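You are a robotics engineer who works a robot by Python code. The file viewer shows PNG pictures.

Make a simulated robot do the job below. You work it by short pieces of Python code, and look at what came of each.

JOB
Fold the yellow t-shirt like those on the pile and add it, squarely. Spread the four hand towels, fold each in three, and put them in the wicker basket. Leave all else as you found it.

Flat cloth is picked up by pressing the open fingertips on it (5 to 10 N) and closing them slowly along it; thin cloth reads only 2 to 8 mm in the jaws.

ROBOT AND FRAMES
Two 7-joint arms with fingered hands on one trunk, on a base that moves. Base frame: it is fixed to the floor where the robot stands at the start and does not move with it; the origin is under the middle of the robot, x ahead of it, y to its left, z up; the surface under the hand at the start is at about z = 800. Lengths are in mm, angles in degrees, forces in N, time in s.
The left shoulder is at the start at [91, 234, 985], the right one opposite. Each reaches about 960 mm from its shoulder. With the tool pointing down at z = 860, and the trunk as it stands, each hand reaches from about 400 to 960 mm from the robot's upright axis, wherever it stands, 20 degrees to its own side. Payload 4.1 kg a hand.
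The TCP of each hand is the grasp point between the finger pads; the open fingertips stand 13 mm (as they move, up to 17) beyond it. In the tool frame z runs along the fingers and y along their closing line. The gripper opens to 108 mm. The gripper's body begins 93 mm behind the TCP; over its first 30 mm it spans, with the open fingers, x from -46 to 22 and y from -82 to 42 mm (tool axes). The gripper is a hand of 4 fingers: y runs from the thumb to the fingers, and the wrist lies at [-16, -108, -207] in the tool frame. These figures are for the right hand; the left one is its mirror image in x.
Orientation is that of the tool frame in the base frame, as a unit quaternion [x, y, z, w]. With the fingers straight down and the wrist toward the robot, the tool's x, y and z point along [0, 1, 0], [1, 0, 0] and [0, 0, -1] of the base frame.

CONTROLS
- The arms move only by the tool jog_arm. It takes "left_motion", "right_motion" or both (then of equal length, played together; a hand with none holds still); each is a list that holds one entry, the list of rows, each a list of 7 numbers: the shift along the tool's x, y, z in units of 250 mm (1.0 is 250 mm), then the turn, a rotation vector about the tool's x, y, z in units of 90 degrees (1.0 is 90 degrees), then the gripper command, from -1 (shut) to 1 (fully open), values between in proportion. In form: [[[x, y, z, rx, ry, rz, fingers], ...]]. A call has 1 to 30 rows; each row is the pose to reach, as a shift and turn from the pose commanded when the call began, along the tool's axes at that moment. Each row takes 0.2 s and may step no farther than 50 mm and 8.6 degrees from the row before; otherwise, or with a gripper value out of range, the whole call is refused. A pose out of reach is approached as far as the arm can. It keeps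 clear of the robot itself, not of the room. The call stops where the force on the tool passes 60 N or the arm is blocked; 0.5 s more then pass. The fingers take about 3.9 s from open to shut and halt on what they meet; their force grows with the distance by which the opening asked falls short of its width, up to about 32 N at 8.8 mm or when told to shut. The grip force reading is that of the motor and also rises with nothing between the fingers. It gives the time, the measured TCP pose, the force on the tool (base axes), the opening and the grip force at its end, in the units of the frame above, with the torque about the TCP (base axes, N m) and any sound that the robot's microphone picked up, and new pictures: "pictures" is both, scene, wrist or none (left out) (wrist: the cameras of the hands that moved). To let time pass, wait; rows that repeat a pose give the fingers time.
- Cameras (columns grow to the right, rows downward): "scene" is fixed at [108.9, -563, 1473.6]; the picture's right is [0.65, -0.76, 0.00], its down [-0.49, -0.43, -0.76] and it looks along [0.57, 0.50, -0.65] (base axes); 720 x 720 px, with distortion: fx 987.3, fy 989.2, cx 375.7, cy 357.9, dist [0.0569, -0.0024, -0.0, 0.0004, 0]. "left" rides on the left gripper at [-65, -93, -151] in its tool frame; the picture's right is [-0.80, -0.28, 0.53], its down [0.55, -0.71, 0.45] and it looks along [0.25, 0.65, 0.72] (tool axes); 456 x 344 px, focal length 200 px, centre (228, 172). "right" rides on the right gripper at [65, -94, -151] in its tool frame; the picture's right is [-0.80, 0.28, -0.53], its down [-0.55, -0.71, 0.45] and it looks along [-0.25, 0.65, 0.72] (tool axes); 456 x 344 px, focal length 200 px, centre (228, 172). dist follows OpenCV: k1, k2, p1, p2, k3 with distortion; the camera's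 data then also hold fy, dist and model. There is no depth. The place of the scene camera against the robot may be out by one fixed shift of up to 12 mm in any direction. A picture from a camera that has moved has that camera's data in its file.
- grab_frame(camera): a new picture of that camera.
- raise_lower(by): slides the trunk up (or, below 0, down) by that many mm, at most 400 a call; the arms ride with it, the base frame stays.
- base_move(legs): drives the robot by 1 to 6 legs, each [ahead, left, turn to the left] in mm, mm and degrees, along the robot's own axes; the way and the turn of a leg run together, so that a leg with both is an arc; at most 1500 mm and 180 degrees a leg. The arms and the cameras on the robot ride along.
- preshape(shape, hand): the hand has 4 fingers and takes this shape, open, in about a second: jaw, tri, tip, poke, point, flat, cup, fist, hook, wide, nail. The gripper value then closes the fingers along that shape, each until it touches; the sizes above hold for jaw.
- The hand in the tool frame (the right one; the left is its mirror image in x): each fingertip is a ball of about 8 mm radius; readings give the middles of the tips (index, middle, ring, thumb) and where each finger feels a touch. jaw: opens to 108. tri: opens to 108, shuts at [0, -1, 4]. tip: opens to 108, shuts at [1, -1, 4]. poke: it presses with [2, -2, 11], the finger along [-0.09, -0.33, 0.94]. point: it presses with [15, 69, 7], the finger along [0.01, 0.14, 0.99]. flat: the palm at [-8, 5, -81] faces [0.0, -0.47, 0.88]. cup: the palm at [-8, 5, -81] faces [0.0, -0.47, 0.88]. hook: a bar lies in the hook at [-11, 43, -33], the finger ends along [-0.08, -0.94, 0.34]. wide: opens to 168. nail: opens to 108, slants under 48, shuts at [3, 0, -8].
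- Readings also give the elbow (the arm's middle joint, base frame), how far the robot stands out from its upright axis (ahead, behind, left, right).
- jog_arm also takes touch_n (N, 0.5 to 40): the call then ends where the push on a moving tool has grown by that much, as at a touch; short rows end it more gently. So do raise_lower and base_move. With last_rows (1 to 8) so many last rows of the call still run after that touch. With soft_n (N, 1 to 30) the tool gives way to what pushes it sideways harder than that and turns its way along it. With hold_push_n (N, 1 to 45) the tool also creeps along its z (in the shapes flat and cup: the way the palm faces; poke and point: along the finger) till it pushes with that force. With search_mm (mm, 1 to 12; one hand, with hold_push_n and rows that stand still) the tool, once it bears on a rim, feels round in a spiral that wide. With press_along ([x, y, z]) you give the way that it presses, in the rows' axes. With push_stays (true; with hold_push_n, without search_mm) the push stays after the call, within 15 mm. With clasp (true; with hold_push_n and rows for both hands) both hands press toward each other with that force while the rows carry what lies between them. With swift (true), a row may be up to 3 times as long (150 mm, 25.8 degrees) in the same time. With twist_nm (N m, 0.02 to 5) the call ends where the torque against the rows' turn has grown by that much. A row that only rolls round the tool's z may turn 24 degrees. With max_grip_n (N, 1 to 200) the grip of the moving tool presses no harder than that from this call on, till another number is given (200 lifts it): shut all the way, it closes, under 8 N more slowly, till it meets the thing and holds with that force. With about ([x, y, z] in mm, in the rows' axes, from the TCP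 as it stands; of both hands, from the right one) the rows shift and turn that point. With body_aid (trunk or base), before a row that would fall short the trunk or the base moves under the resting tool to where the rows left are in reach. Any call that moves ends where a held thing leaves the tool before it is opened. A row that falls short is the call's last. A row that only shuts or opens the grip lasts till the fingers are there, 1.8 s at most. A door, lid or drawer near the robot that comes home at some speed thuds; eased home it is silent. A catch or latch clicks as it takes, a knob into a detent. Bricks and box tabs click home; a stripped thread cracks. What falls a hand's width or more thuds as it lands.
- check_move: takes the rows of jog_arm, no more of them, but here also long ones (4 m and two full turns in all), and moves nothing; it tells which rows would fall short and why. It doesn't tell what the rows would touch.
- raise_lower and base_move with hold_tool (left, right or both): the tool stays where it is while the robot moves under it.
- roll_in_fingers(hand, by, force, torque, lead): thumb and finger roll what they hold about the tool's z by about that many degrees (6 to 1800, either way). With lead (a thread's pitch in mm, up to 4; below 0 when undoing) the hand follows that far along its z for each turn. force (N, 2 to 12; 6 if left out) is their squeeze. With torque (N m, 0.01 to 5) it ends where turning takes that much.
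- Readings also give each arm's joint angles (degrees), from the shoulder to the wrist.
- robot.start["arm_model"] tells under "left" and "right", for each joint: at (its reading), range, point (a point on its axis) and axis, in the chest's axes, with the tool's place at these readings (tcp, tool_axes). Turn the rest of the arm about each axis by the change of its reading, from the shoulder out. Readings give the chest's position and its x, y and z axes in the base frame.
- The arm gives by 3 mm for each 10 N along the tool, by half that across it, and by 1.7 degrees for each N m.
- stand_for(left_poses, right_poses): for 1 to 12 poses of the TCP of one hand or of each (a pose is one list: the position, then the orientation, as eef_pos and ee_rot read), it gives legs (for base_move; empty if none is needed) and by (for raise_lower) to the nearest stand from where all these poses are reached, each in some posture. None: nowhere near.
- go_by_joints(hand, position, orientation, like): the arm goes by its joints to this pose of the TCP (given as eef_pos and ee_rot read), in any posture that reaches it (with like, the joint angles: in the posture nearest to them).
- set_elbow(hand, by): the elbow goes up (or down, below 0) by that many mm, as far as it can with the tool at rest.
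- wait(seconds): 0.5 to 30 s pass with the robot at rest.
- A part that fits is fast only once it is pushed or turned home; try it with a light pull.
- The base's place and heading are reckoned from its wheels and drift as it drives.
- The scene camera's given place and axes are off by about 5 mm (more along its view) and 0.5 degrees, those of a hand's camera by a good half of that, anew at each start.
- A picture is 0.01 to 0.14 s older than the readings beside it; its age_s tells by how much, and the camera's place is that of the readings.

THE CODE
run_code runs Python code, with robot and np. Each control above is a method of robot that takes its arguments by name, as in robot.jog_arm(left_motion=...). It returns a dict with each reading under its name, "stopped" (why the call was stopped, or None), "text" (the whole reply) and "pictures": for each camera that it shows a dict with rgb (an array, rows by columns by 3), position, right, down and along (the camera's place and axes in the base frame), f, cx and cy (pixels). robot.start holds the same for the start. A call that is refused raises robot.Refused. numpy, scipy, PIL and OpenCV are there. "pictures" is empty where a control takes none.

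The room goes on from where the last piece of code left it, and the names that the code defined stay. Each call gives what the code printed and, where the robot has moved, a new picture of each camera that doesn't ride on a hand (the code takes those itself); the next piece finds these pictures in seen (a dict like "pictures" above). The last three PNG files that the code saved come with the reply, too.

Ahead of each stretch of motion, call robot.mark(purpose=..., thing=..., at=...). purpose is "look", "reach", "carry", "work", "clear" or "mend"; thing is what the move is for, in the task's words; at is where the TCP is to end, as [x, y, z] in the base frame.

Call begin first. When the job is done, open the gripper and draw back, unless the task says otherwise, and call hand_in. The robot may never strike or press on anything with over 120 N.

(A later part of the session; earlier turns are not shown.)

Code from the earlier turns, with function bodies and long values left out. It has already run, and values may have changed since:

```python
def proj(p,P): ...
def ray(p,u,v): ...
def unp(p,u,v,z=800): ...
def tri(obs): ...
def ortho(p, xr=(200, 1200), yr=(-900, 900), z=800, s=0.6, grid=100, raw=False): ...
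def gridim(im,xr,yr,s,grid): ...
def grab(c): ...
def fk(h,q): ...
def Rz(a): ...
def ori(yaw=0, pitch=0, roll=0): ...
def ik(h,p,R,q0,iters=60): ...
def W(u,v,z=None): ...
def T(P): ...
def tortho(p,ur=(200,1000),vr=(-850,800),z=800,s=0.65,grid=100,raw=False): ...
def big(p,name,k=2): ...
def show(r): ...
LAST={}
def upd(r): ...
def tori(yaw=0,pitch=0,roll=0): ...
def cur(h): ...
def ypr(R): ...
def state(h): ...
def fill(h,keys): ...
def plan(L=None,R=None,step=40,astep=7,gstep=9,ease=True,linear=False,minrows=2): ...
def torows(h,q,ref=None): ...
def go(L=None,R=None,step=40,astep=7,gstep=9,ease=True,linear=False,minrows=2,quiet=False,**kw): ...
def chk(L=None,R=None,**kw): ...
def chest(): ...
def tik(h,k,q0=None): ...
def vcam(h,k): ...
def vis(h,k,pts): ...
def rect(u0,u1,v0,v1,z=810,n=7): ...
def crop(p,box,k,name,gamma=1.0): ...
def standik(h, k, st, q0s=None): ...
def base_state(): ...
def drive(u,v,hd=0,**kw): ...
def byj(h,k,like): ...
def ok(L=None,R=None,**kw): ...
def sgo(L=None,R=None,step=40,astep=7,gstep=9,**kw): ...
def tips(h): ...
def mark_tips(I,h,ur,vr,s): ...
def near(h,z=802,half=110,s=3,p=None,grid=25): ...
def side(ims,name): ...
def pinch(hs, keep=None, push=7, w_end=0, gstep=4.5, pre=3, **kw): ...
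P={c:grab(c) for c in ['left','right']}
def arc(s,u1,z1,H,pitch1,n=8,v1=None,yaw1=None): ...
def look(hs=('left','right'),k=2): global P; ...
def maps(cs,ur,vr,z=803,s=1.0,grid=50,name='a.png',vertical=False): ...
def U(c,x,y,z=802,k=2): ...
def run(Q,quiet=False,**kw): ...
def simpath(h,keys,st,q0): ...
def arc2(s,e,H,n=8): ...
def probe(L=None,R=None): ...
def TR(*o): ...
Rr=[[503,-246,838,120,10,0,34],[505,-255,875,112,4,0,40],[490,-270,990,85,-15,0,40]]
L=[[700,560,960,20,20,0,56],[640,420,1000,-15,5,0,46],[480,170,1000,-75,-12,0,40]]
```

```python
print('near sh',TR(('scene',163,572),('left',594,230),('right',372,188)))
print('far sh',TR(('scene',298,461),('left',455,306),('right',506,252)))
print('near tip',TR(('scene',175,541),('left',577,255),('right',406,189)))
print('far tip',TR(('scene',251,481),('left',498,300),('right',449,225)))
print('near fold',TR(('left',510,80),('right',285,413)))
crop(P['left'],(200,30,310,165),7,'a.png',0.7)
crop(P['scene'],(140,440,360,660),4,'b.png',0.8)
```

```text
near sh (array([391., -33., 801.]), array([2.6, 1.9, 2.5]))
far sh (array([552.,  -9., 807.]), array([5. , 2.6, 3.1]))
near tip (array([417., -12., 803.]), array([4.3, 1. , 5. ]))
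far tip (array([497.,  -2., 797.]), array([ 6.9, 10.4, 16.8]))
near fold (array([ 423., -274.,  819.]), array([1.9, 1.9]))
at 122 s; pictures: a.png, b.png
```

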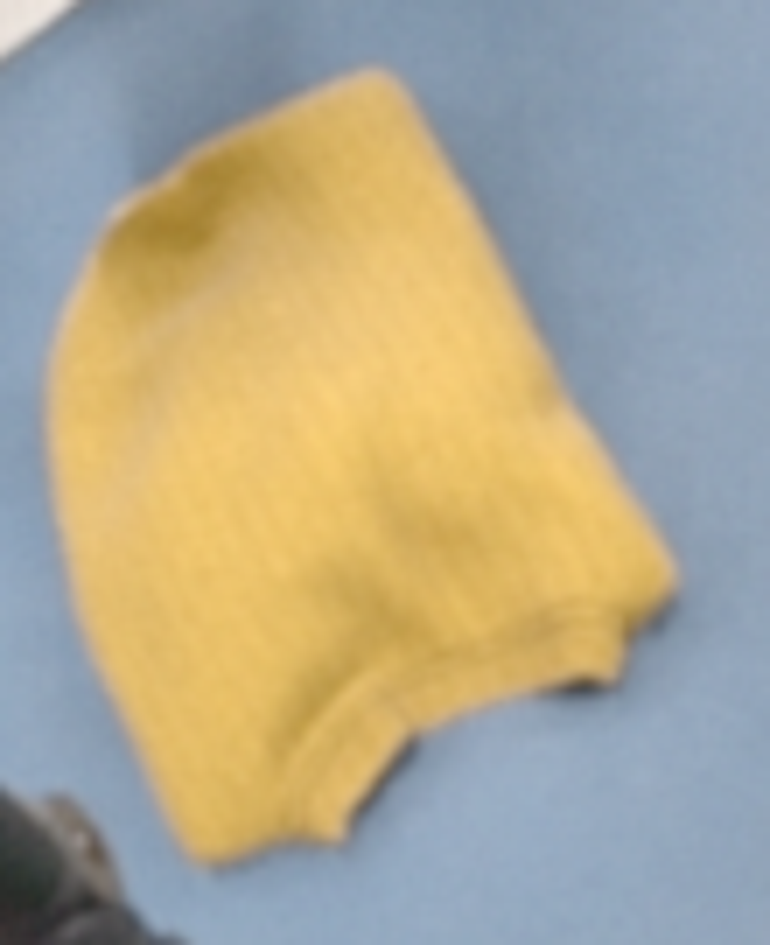

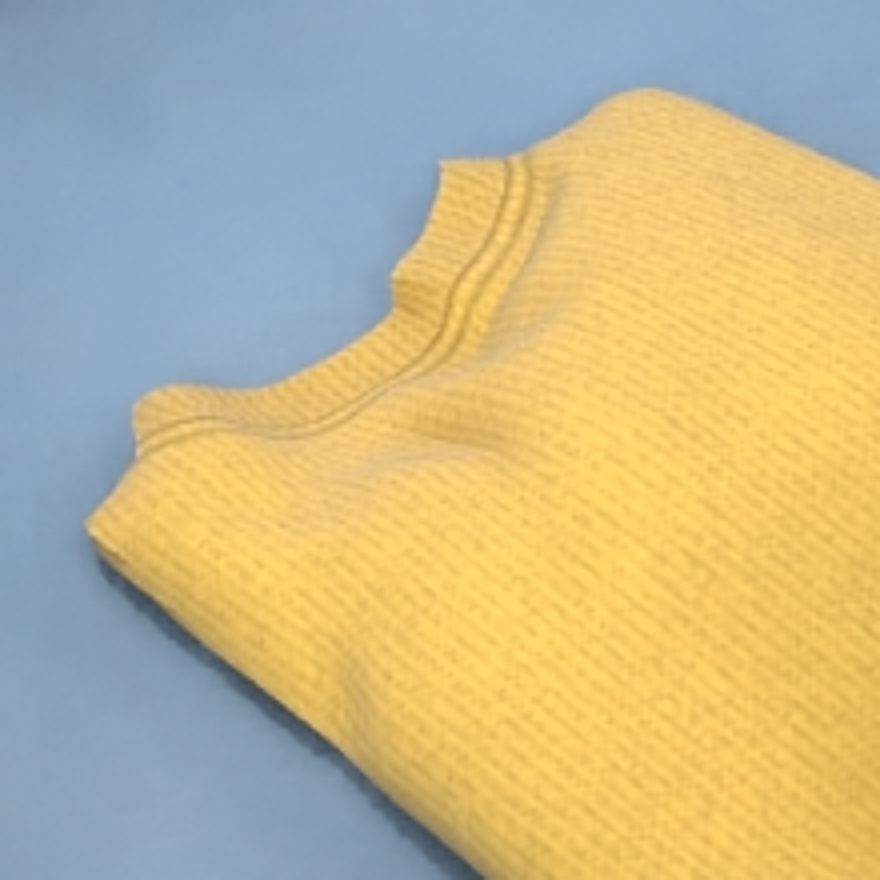

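```python
L=[[425,0,900,-80,-4,0,34],[411,-57,838,-82,2,0,30]]; Rr=[[535,-110,910,95,-4,0,34],[533,-45,838,98,2,0,30]]
robot.mark(purpose='mend',thing='yellow t-shirt, shoulders, to refold it front out',at=list(W(411,-57,815)))
r=sgo(L,Rr)
look()
side([near('left',z=808),near('right',z=808)],'a.png')
probe([[411,-57,814,-82,2,0],[415,-40,1000,-86,15,0],[425,40,1200,-90,30,0],[430,130,1310,-90,35,0],[430,-100,1050,-90,15,0],[430,-335,830,-90,-10,0]],[[533,-45,814,98,2,0],[545,-35,1000,94,15,0],[565,40,1200,90,30,0],[572,130,1310,90,35,0],[572,-100,1050,90,25,0],[572,-335,830,90,15,0]])
```

```text
t 123.9 stopped None
  left uvz [410.8 -56.6 836.4] F [2.3, -1.2, 0.5] w 29.4 gf 0.0 q [ 42  38 -79 124  37 -51  14] elb [ 334.  392. 1060.]
  right uvz [532.8 -44.9 837.5] F [0.5, 0.8, -1.1] w 31.4 gf 0.0 q [ 47  37 -64 103  80 -55 -35] elb [ 365. -435. 1090.]
every row is in reach
left fingertips at the last pose, as now bent (base frame): [[361.0, -418.0, 822.0], [380.0, -421.0, 821.0], [397.0, -424.0, 826.0], [379.0, -374.0, 831.0]]
right fingertips at the last pose, as now bent (base frame): [[509.0, -395.0, 832.0], [527.0, -398.0, 832.0], [544.0, -402.0, 836.0], [511.0, -441.0, 821.0]]
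at 124 s; pictures: scene, l.png, r.png, a.png
```

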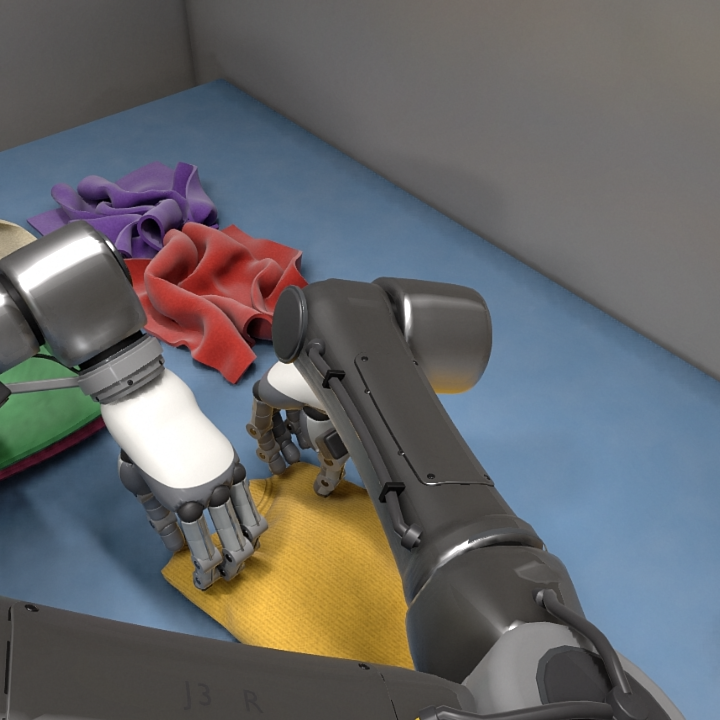

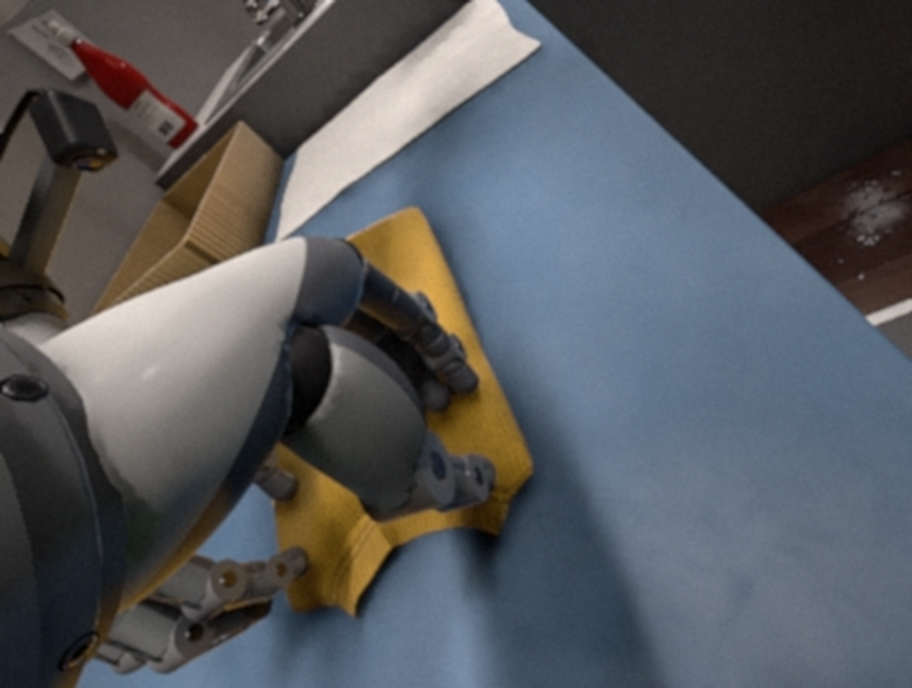

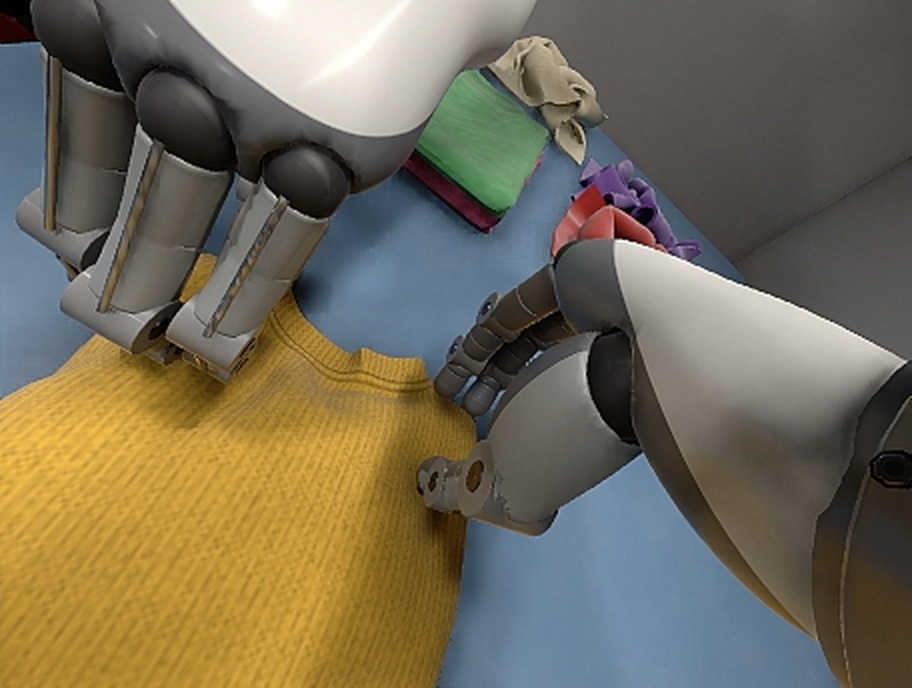

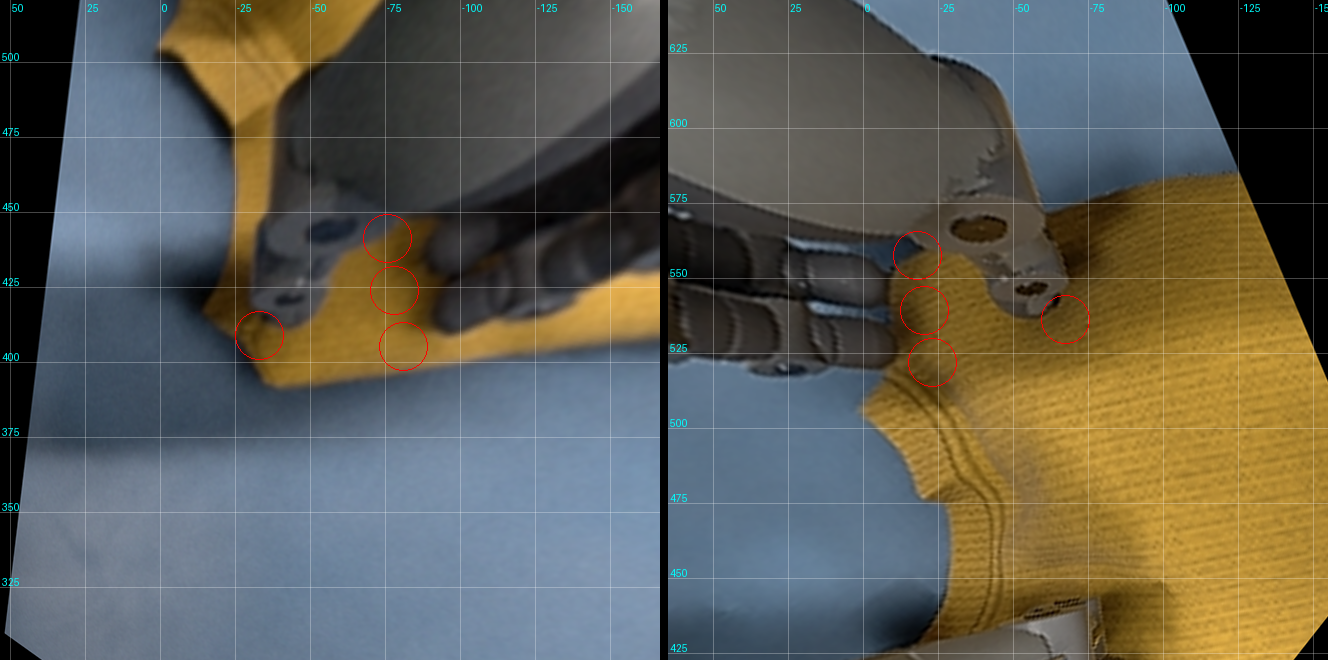

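```python
sgo([[412,-59,822,-82,2,0,30]],[[534,-44,822,98,2,0,30]],step=12,quiet=True)
r=pinch(['left','right'],{'left':0,'right':0},push=7,max_grip_n=18)
assert min(LAST['left_grip_width'],LAST['right_grip_width'])>3
r=sgo([[410,-58,870,-84,6,0],[412,-50,1000,-86,15,0],[420,-10,1200,-90,30,0],[425,60,1310,-90,35,0]],[[542,-46,870,96,6,0],[552,-46,1000,94,15,0],[562,-10,1200,90,30,0],[567,60,1310,90,35,0]],step=30)
look()
```

```text
t 130.0 stopped None
  left uvz [413.1 -60.2 814.6] F [3.4, -2.1, 7.5] w 6.7 gf 17.9 q [ 40  37 -80 121  36 -48  12] elb [ 328.  387. 1050.]
  right uvz [534.2 -44.1 816.5] F [2.6, -0.3, 8.2] w 4.8 gf 17.9 q [ 46  35 -65 100  79 -54 -38] elb [ 361. -427. 1080.]
['left_fingertips: [[-9.3, 9.6, 4.0], [10.2, 8.5, 2.4], [27.1, 5.4, 0.3], [-2.1, -4.3, 1.7]]', 'right_fingertips: [[9.4, 11.1, 4.6], [-10.1, 7.0, 3.3], [-27.2, 6.4, -0.3], [2.3, -2.7, 0.5]]']
t 135.2 stopped None
  left uvz [ 426.4   59.4 1310.4] F [3.1, -0.8, -3.5] w 3.1 gf 18.2 q [ 47  59  -4 138 119 -59  -5] elb [ 319.  502. 1202.]
  right uvz [ 566.6   59.7 1311.1] F [-1.4, 2.4, -1.8] w 0.6 gf 18.0 q [ 72  40 -36 111 103 -50 -10] elb [ 437. -417. 1255.]
at 135 s; pictures: scene, l.png, r.png
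```

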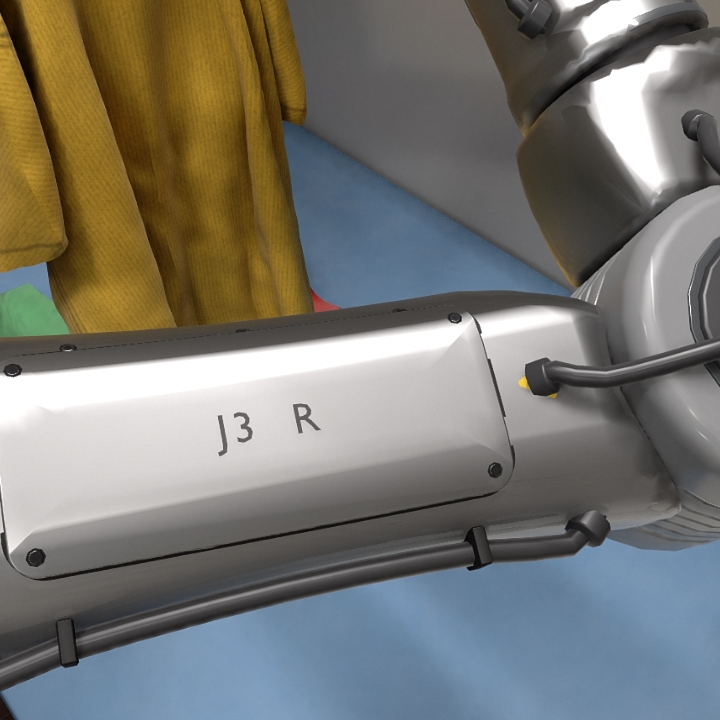

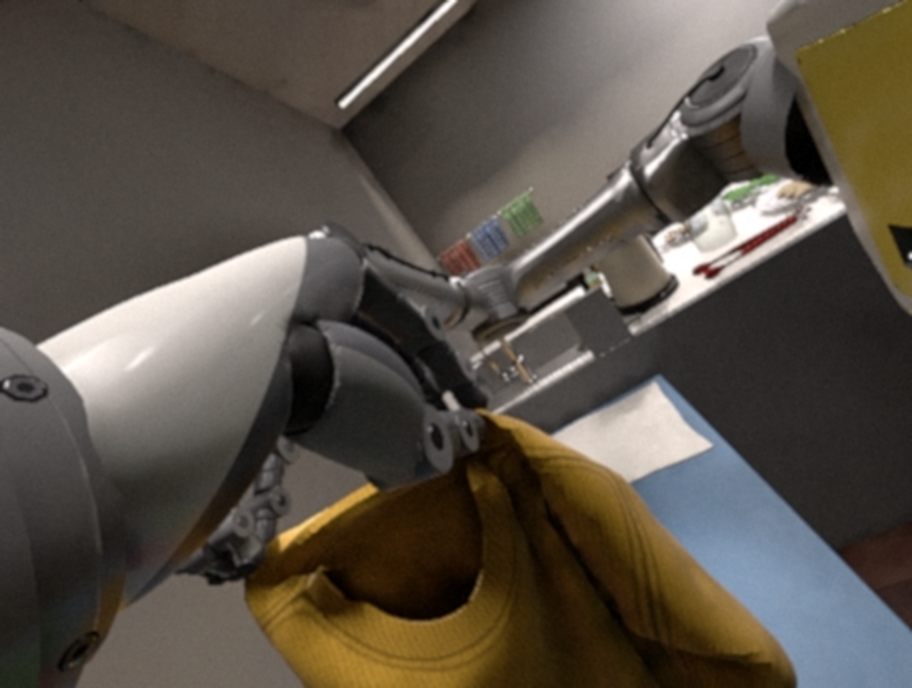

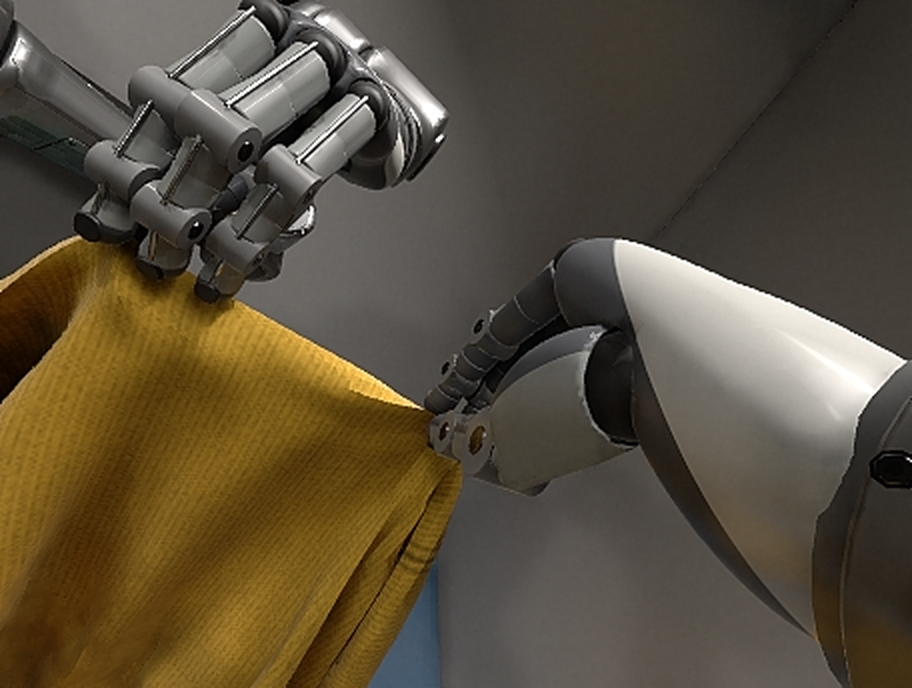

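```python
L=[[470,-150,1335,-90,35,0],[512,-395,1335,-90,35,0]]; Rr=[[612,-150,1335,90,35,0],[654,-395,1335,90,35,0]]
L2=[[512,-360,1270,-90,33,0],[512,-210,1115,-90,28,0],[512,-60,965,-90,22,0],[512,40,875,-90,20,0],[512,78,836,-90,20,0]]
R2=[[654,-360,1270,90,33,0],[654,-210,1115,90,20,0],[654,-60,965,90,2,0],[654,40,875,90,-10,0],[654,78,836,90,-15,0]]
assert ok(L+L2,Rr+R2)
robot.mark(purpose='mend',thing='yellow t-shirt, laid face down',at=list(W(512,78,836)))
r=go(L,Rr,step=32)
PH={c:grab(c) for c in ['left','right','scene']}
if not r['stopped']: r=go(L2,R2,step=28)
look()
```

```text
t 142.2 stopped None
  left uvz [ 512.3 -397.3 1333.6] F [4.5, -1.0, -3.6] w 3.1 gf 17.7 q [ 90   9 -49  90  77 -42  10] elb [ 467.  122. 1304.]
  right uvz [ 654.9 -397.7 1336.1] F [-0.4, 2.5, -0.8] w 0.6 gf 18.6 q [  69   60  -11   56  132 -106  -53] elb [ 362. -531. 1305.]
t 148.2 stopped None
  left uvz [510.2  75.7 832.8] F [3.6, -2.0, -0.1] w 0.3 gf 17.6 q [ 36  53 -59 107 105 -38 -60] elb [ 291.  477. 1104.]
  right uvz [655.7  76.7 832.3] F [-1.1, 0.9, -0.1] w 0.6 gf 18.1 q [ 64   6 -64  58  71 -66 -33] elb [ 426. -212. 1122.]
at 148 s; pictures: scene, l.png, r.png
```

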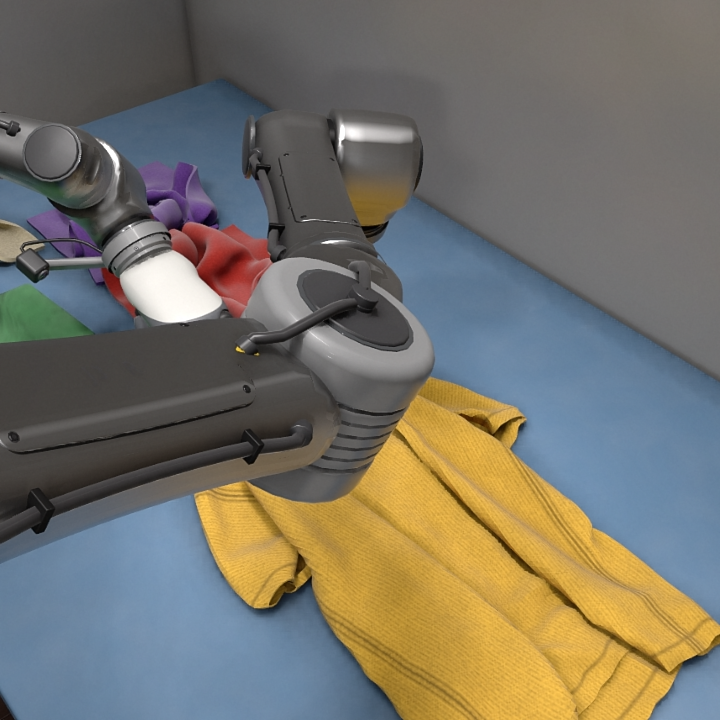

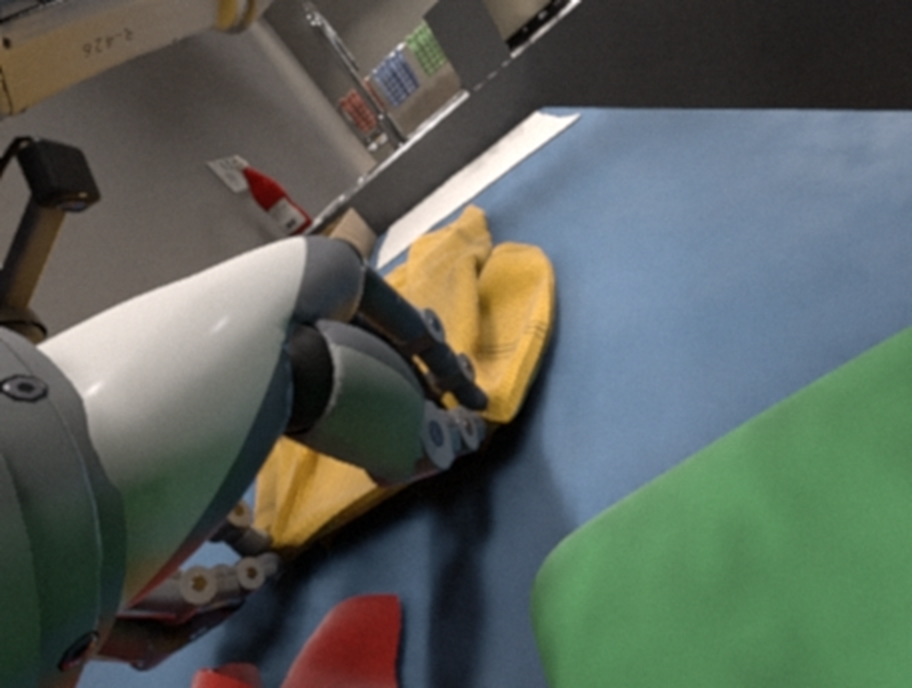

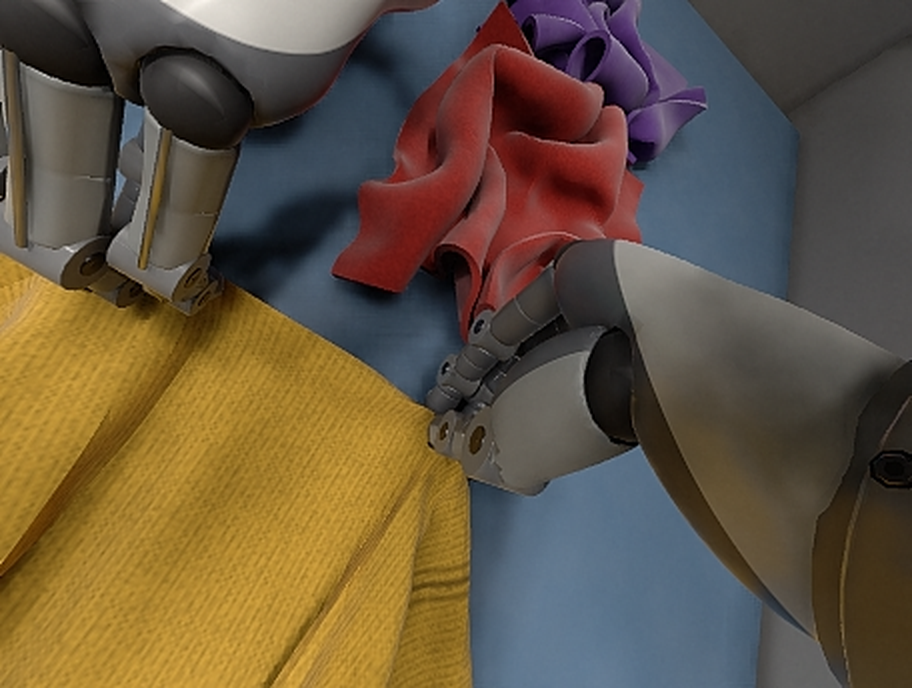

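```python
L=[[510,76,838,-90,10,0,30],[508,85,880,-88,0,0,36],[470,170,1020,-75,-15,0,40]]; Rr=[[655,76,838,90,-8,0,30],[655,70,880,88,-4,0,36],[520,-380,1030,55,-15,0,40]]
robot.mark(purpose='clear',thing='yellow t-shirt',at=list(W(*L[-1][:3])))
r=sgo(L,Rr,step=[12,25,42],gstep=7)
look()
maps(['scene','left','right'],(330,830),(-450,170),z=808,s=1.0,vertical=True)
```

```text
t 155.0 stopped None
  left uvz [ 470.4  169.3 1021.1] F [2.0, -3.0, 0.3] w 38.6 gf 0.1 q [ 61  72 -65 138  81 -64   3] elb [ 308.  524. 1280.]
  right uvz [ 520.1 -380.6 1030.5] F [0.9, 1.3, -0.3] w 38.6 gf 0.1 q [ 35  78 -33 125  86 -72  -5] elb [ 214. -622. 1240.]
at 155 s; pictures: scene, l.png, r.png, a.png
```

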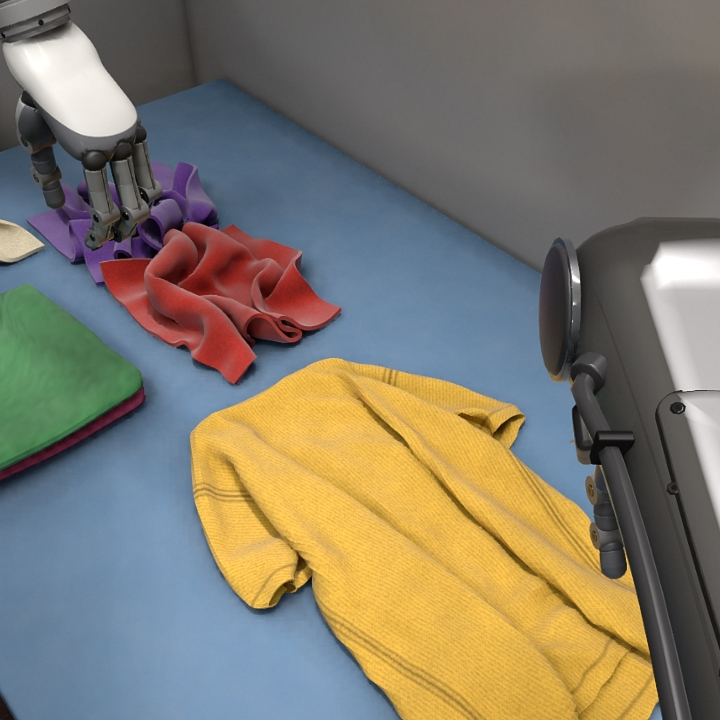

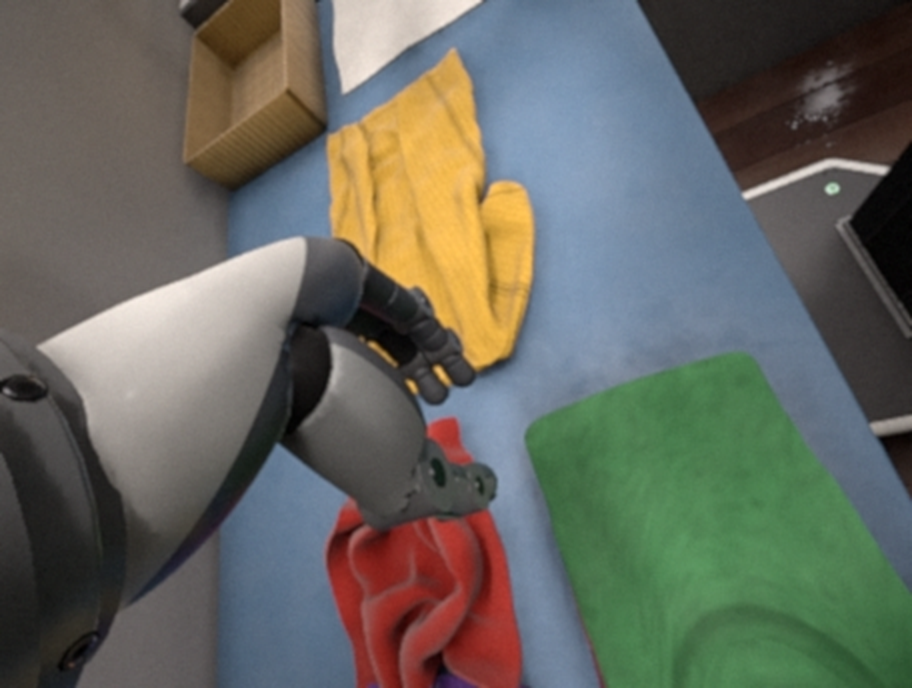

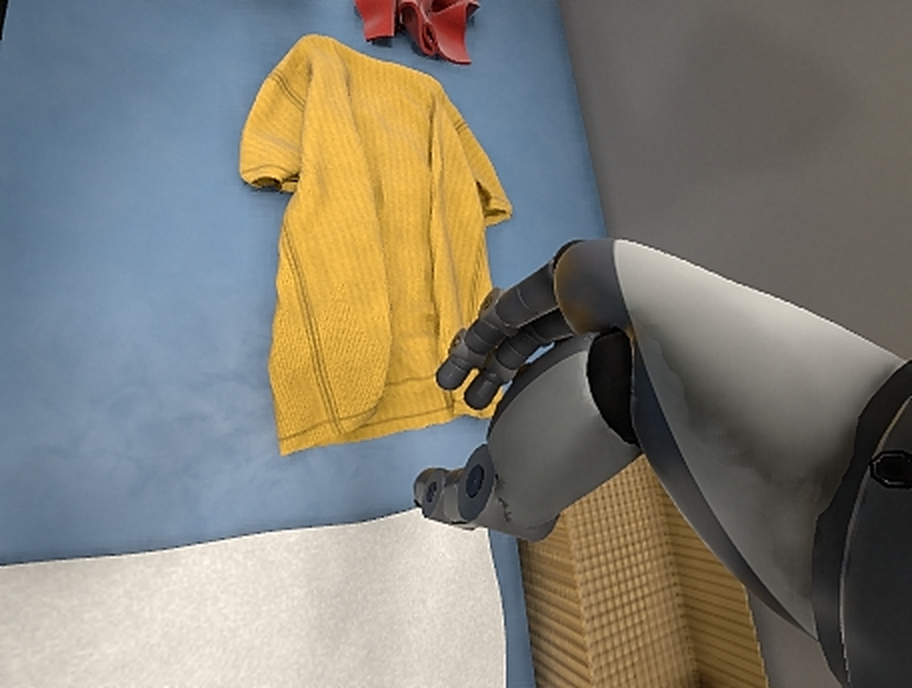

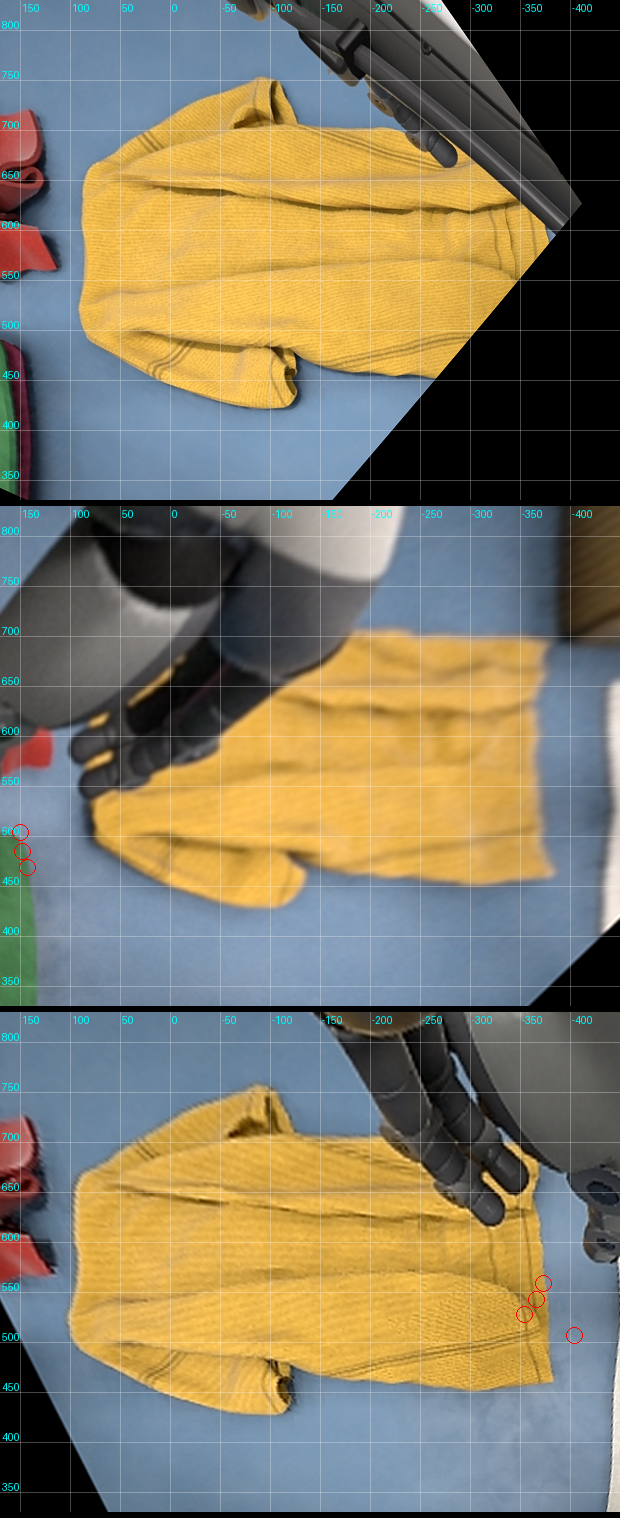

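```python
L=[[500,-100,980,-85,-8,0,34],[515,-300,890,-90,0,0,30]]; Rr=[[600,-375,980,75,-10,0,34],[655,-345,905,90,-3,0,30]]
robot.mark(purpose='mend',thing='yellow t-shirt, hem seam corners',at=list(W(517,-348,815)))
r=sgo(L,Rr)
look()
maps(['scene','left','right'],(430,750),(-410,-190),z=810,s=2,grid=25)
```

```text
t 158.9 stopped None
  left uvz [ 517.  -299.7  890.6] F [0.5, -1.6, -0.7] w 30.8 gf 0.0 q [ 66   5 -76  82  64 -50  -1] elb [ 429.  139. 1129.]
  right uvz [ 656.1 -345.   904.3] F [0.4, 0.8, 0.5] w 30.8 gf 0.1 q [ 46  51 -39  80  96 -78 -65] elb [ 334. -517. 1145.]
at 159 s; pictures: scene, l.png, r.png, a.png
```

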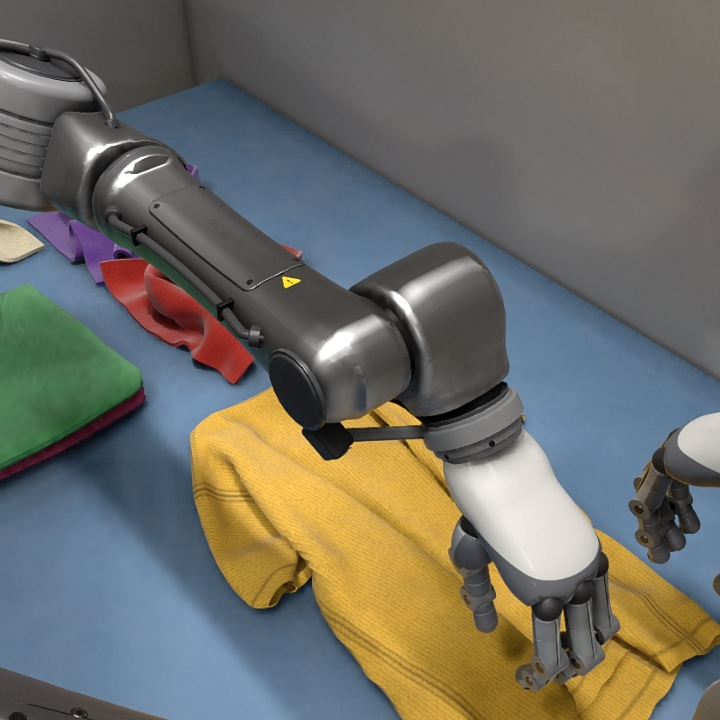

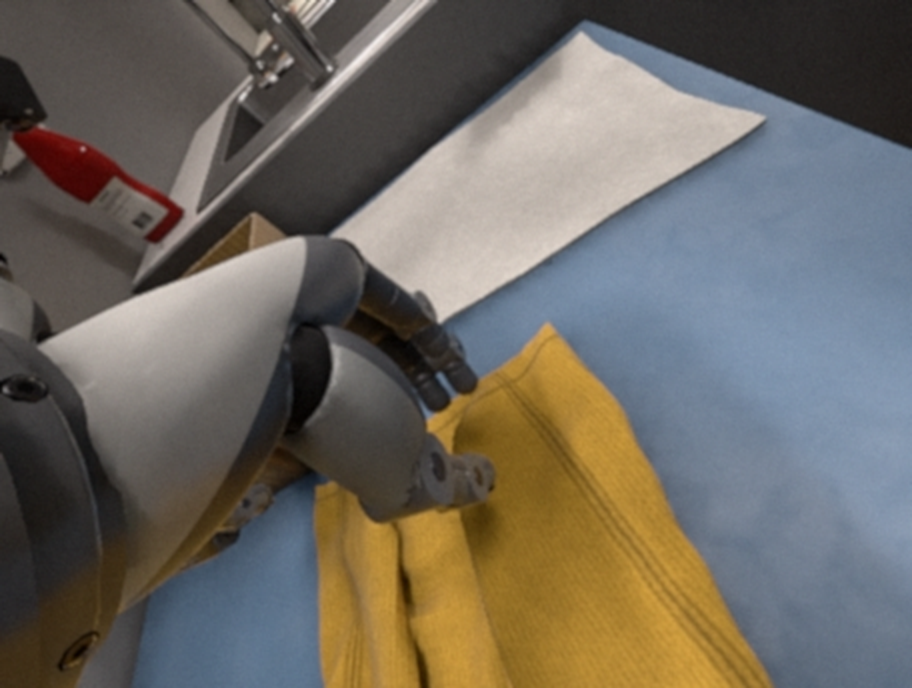

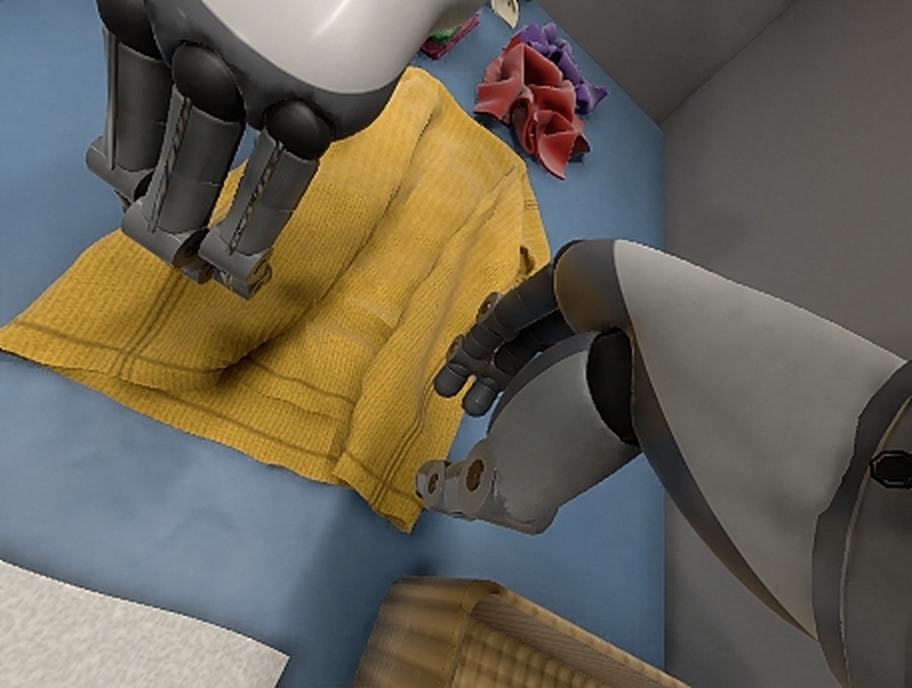

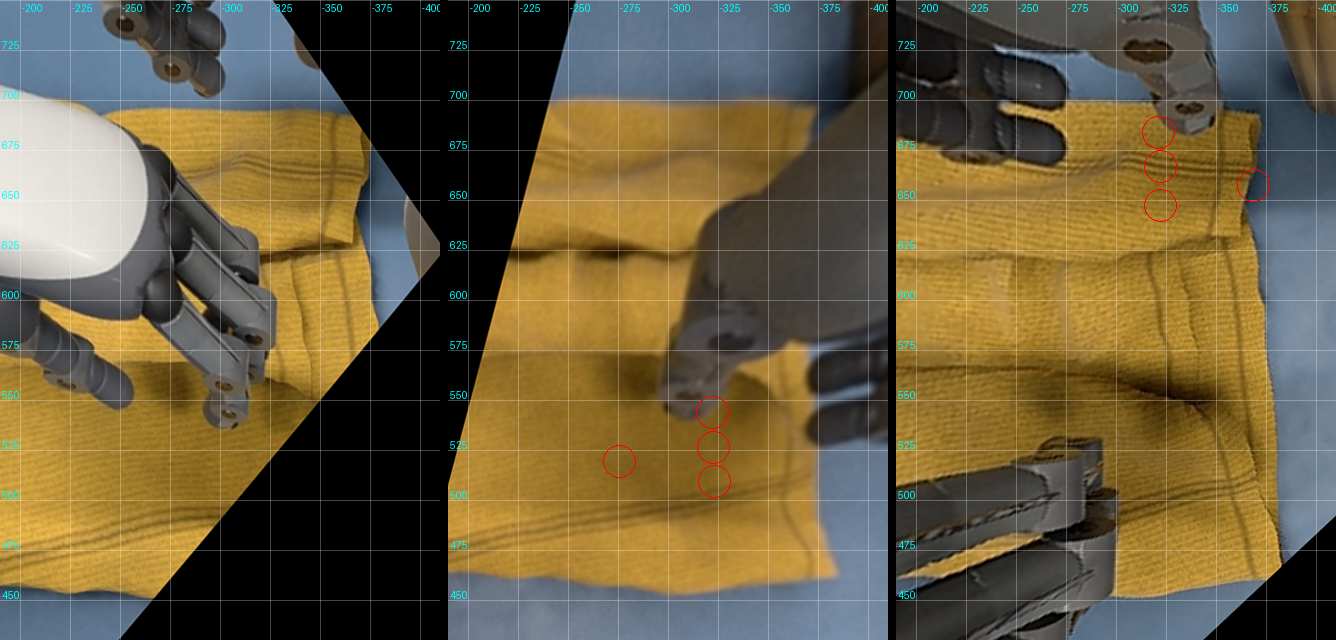

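```python
sgo([[511,-332,845,-90,2,0,30],[510,-338,822,-90,2,0,30]],[[661,-335,848,90,2,0,30],[662,-334,822,90,2,0,30]],step=[25,12],quiet=True)
r=pinch(['left','right'],{},push=5,max_grip_n=20)
r=sgo([[505,-332,850,-90,4,0],[492,-310,900,-90,8,0]],[[666,-328,850,90,4,0],[678,-308,900,90,8,0]],step=20)
look()
```

```text
t 166.5 stopped None
  left uvz [ 509.3 -338.9  812.7] F [2.5, -0.9, 8.1] w 3.1 gf 20.0 q [ 67  -4 -86  66  71 -36  -6] elb [ 409.   86. 1119.]
  right uvz [ 662.4 -333.1  814.4] F [-1.1, 1.6, 4.5] w 6.4 gf 19.8 q [ 43  43 -39  65  97 -75 -78] elb [ 341. -478. 1101.]
['left_fingertips: [[-7.5, 7.2, 3.2], [9.7, 3.4, 0.6], [27.3, 5.6, -0.3], [-3.3, -0.5, -0.2]]', 'right_fingertips: [[8.2, 10.0, 3.1], [-10.2, 8.6, 2.8], [-27.0, 5.4, 0.0], [1.9, -3.8, 1.5]]']
t 167.9 stopped stopped in row 4 (left hand): the held thing left the tool; the commanded pose is now the measured one
  left uvz [ 500.4 -324.8  871.7] F [3.0, -1.2, -1.6] w 0.0 gf 20.0 q [ 70   4 -86  82  64 -35   6] elb [ 436.  131. 1148.]
  right uvz [ 669.5 -321.9  871.2] F [0.3, 1.6, -0.5] w 2.5 gf 20.0 q [ 45  45 -36  70 100 -78 -74] elb [ 344. -490. 1121.]
at 168 s; pictures: scene, l.png, r.png
```

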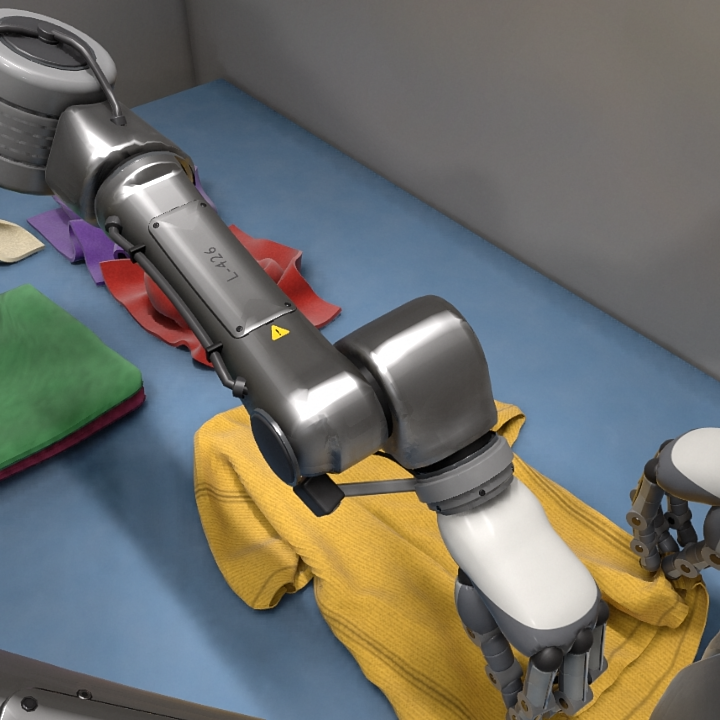

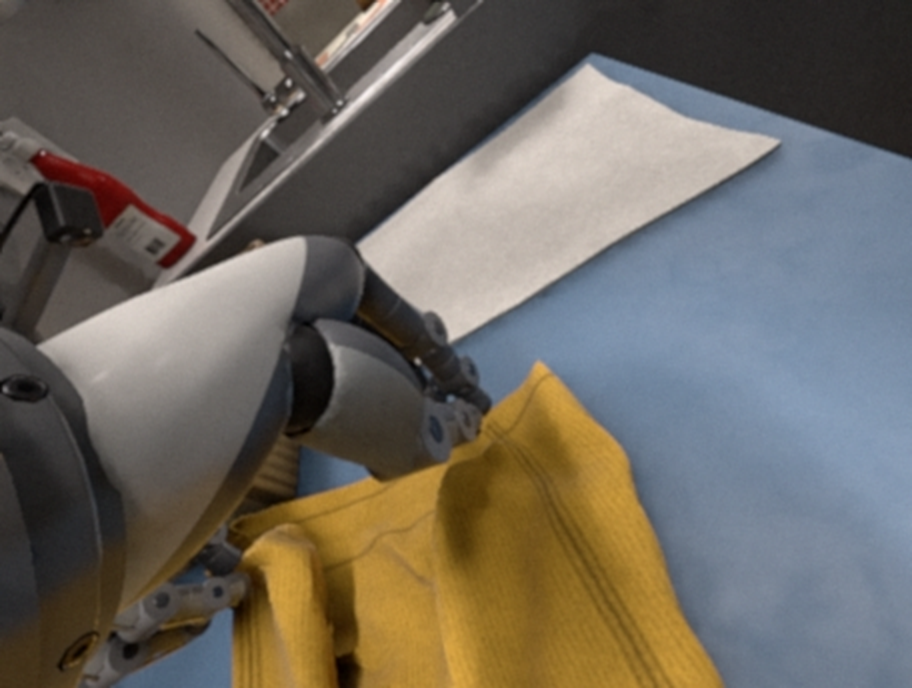

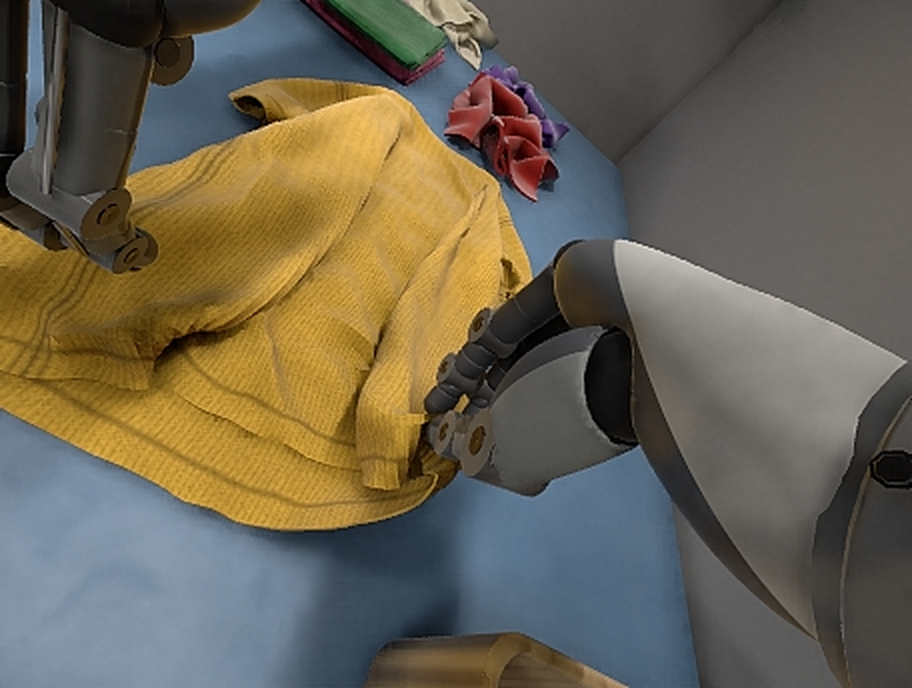

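```python
side([near('left',z=808),tortho(P['right'],(420,640),(-435,-215),z=808,s=3,grid=25)],'a.png')
```

```text
at 169 s; pictures: a.png
```

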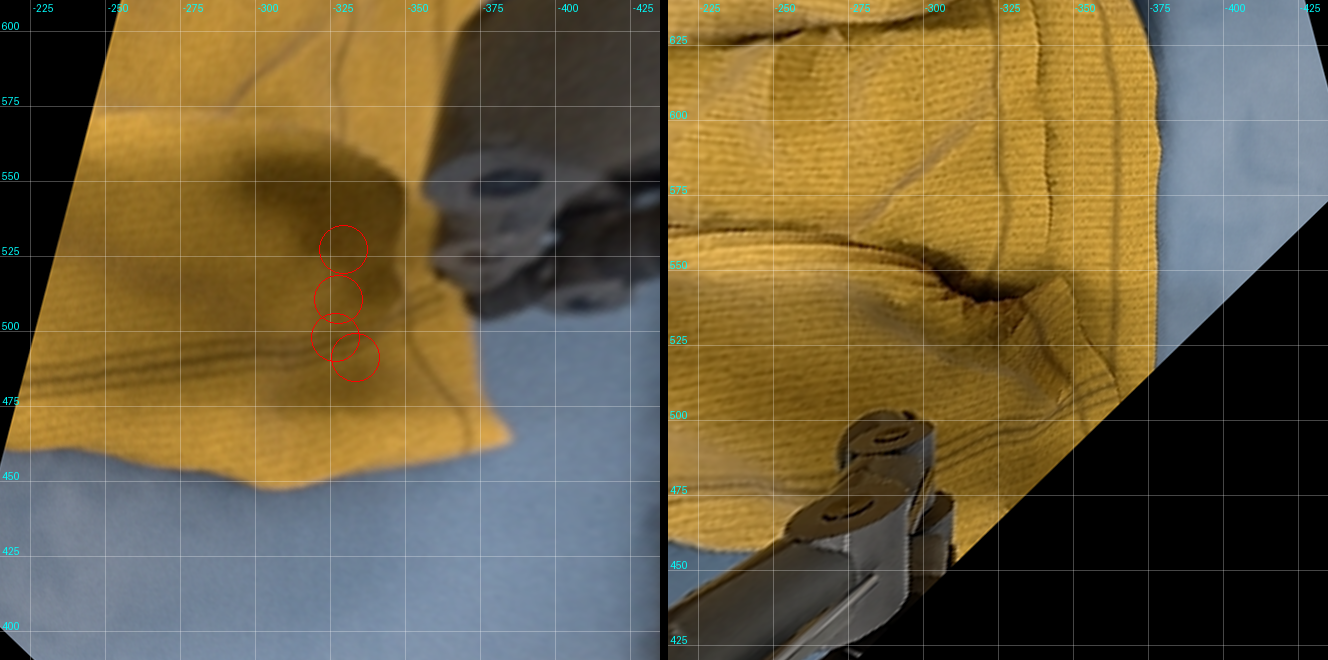

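```python
sgo([[501,-322,850,-90,4,0,46],[501,-321,822,-90,2,0,46]],None,step=[10,12],gstep=7,quiet=True)
r=pinch(['left'],{},push=6,max_grip_n=18)
r=sgo([[497,-315,850,-90,4,0],[480,-295,900,-90,8,0]],[[675,-318,880,90,6,0],[690,-303,900,90,8,0]],step=18)
look()
```

```text
t 178.4 stopped None
  left uvz [ 501.3 -321.8  812.9] F [2.5, -1.6, 8.2] w 8.4 gf 18.2 q [ 67   0 -90  73  67 -34   0] elb [ 419.  109. 1124.]
  right uvz [ 668.9 -321.6  871.9] F [2.1, 2.7, -0.6] w 2.5 gf 19.8 q [ 45  45 -36  70 100 -78 -74] elb [ 344. -490. 1121.]
['left_fingertips: [[-7.8, 11.3, 4.3], [10.8, 11.2, 3.2], [27.8, 7.8, 0.2], [-1.2, -4.4, 0.6]]', 'right_fingertips: [[8.0, 10.0, 3.5], [-10.6, 7.5, 2.8], [-27.6, 4.0, 0.1], [2.2, -2.7, 0.8]]']
t 180.3 stopped None
  left uvz [ 479.6 -294.9  901. ] F [2.1, -1.8, -1.3] w 5.0 gf 17.7 q [ 67  11 -84  94  56 -38  12] elb [ 440.  178. 1140.]
  right uvz [ 690.2 -302.8  899.4] F [0.4, 1.8, -0.7] w 1.7 gf 20.3 q [ 48  43 -35  66 102 -79 -74] elb [ 362. -476. 1131.]
at 180 s; pictures: scene, l.png, r.png
```

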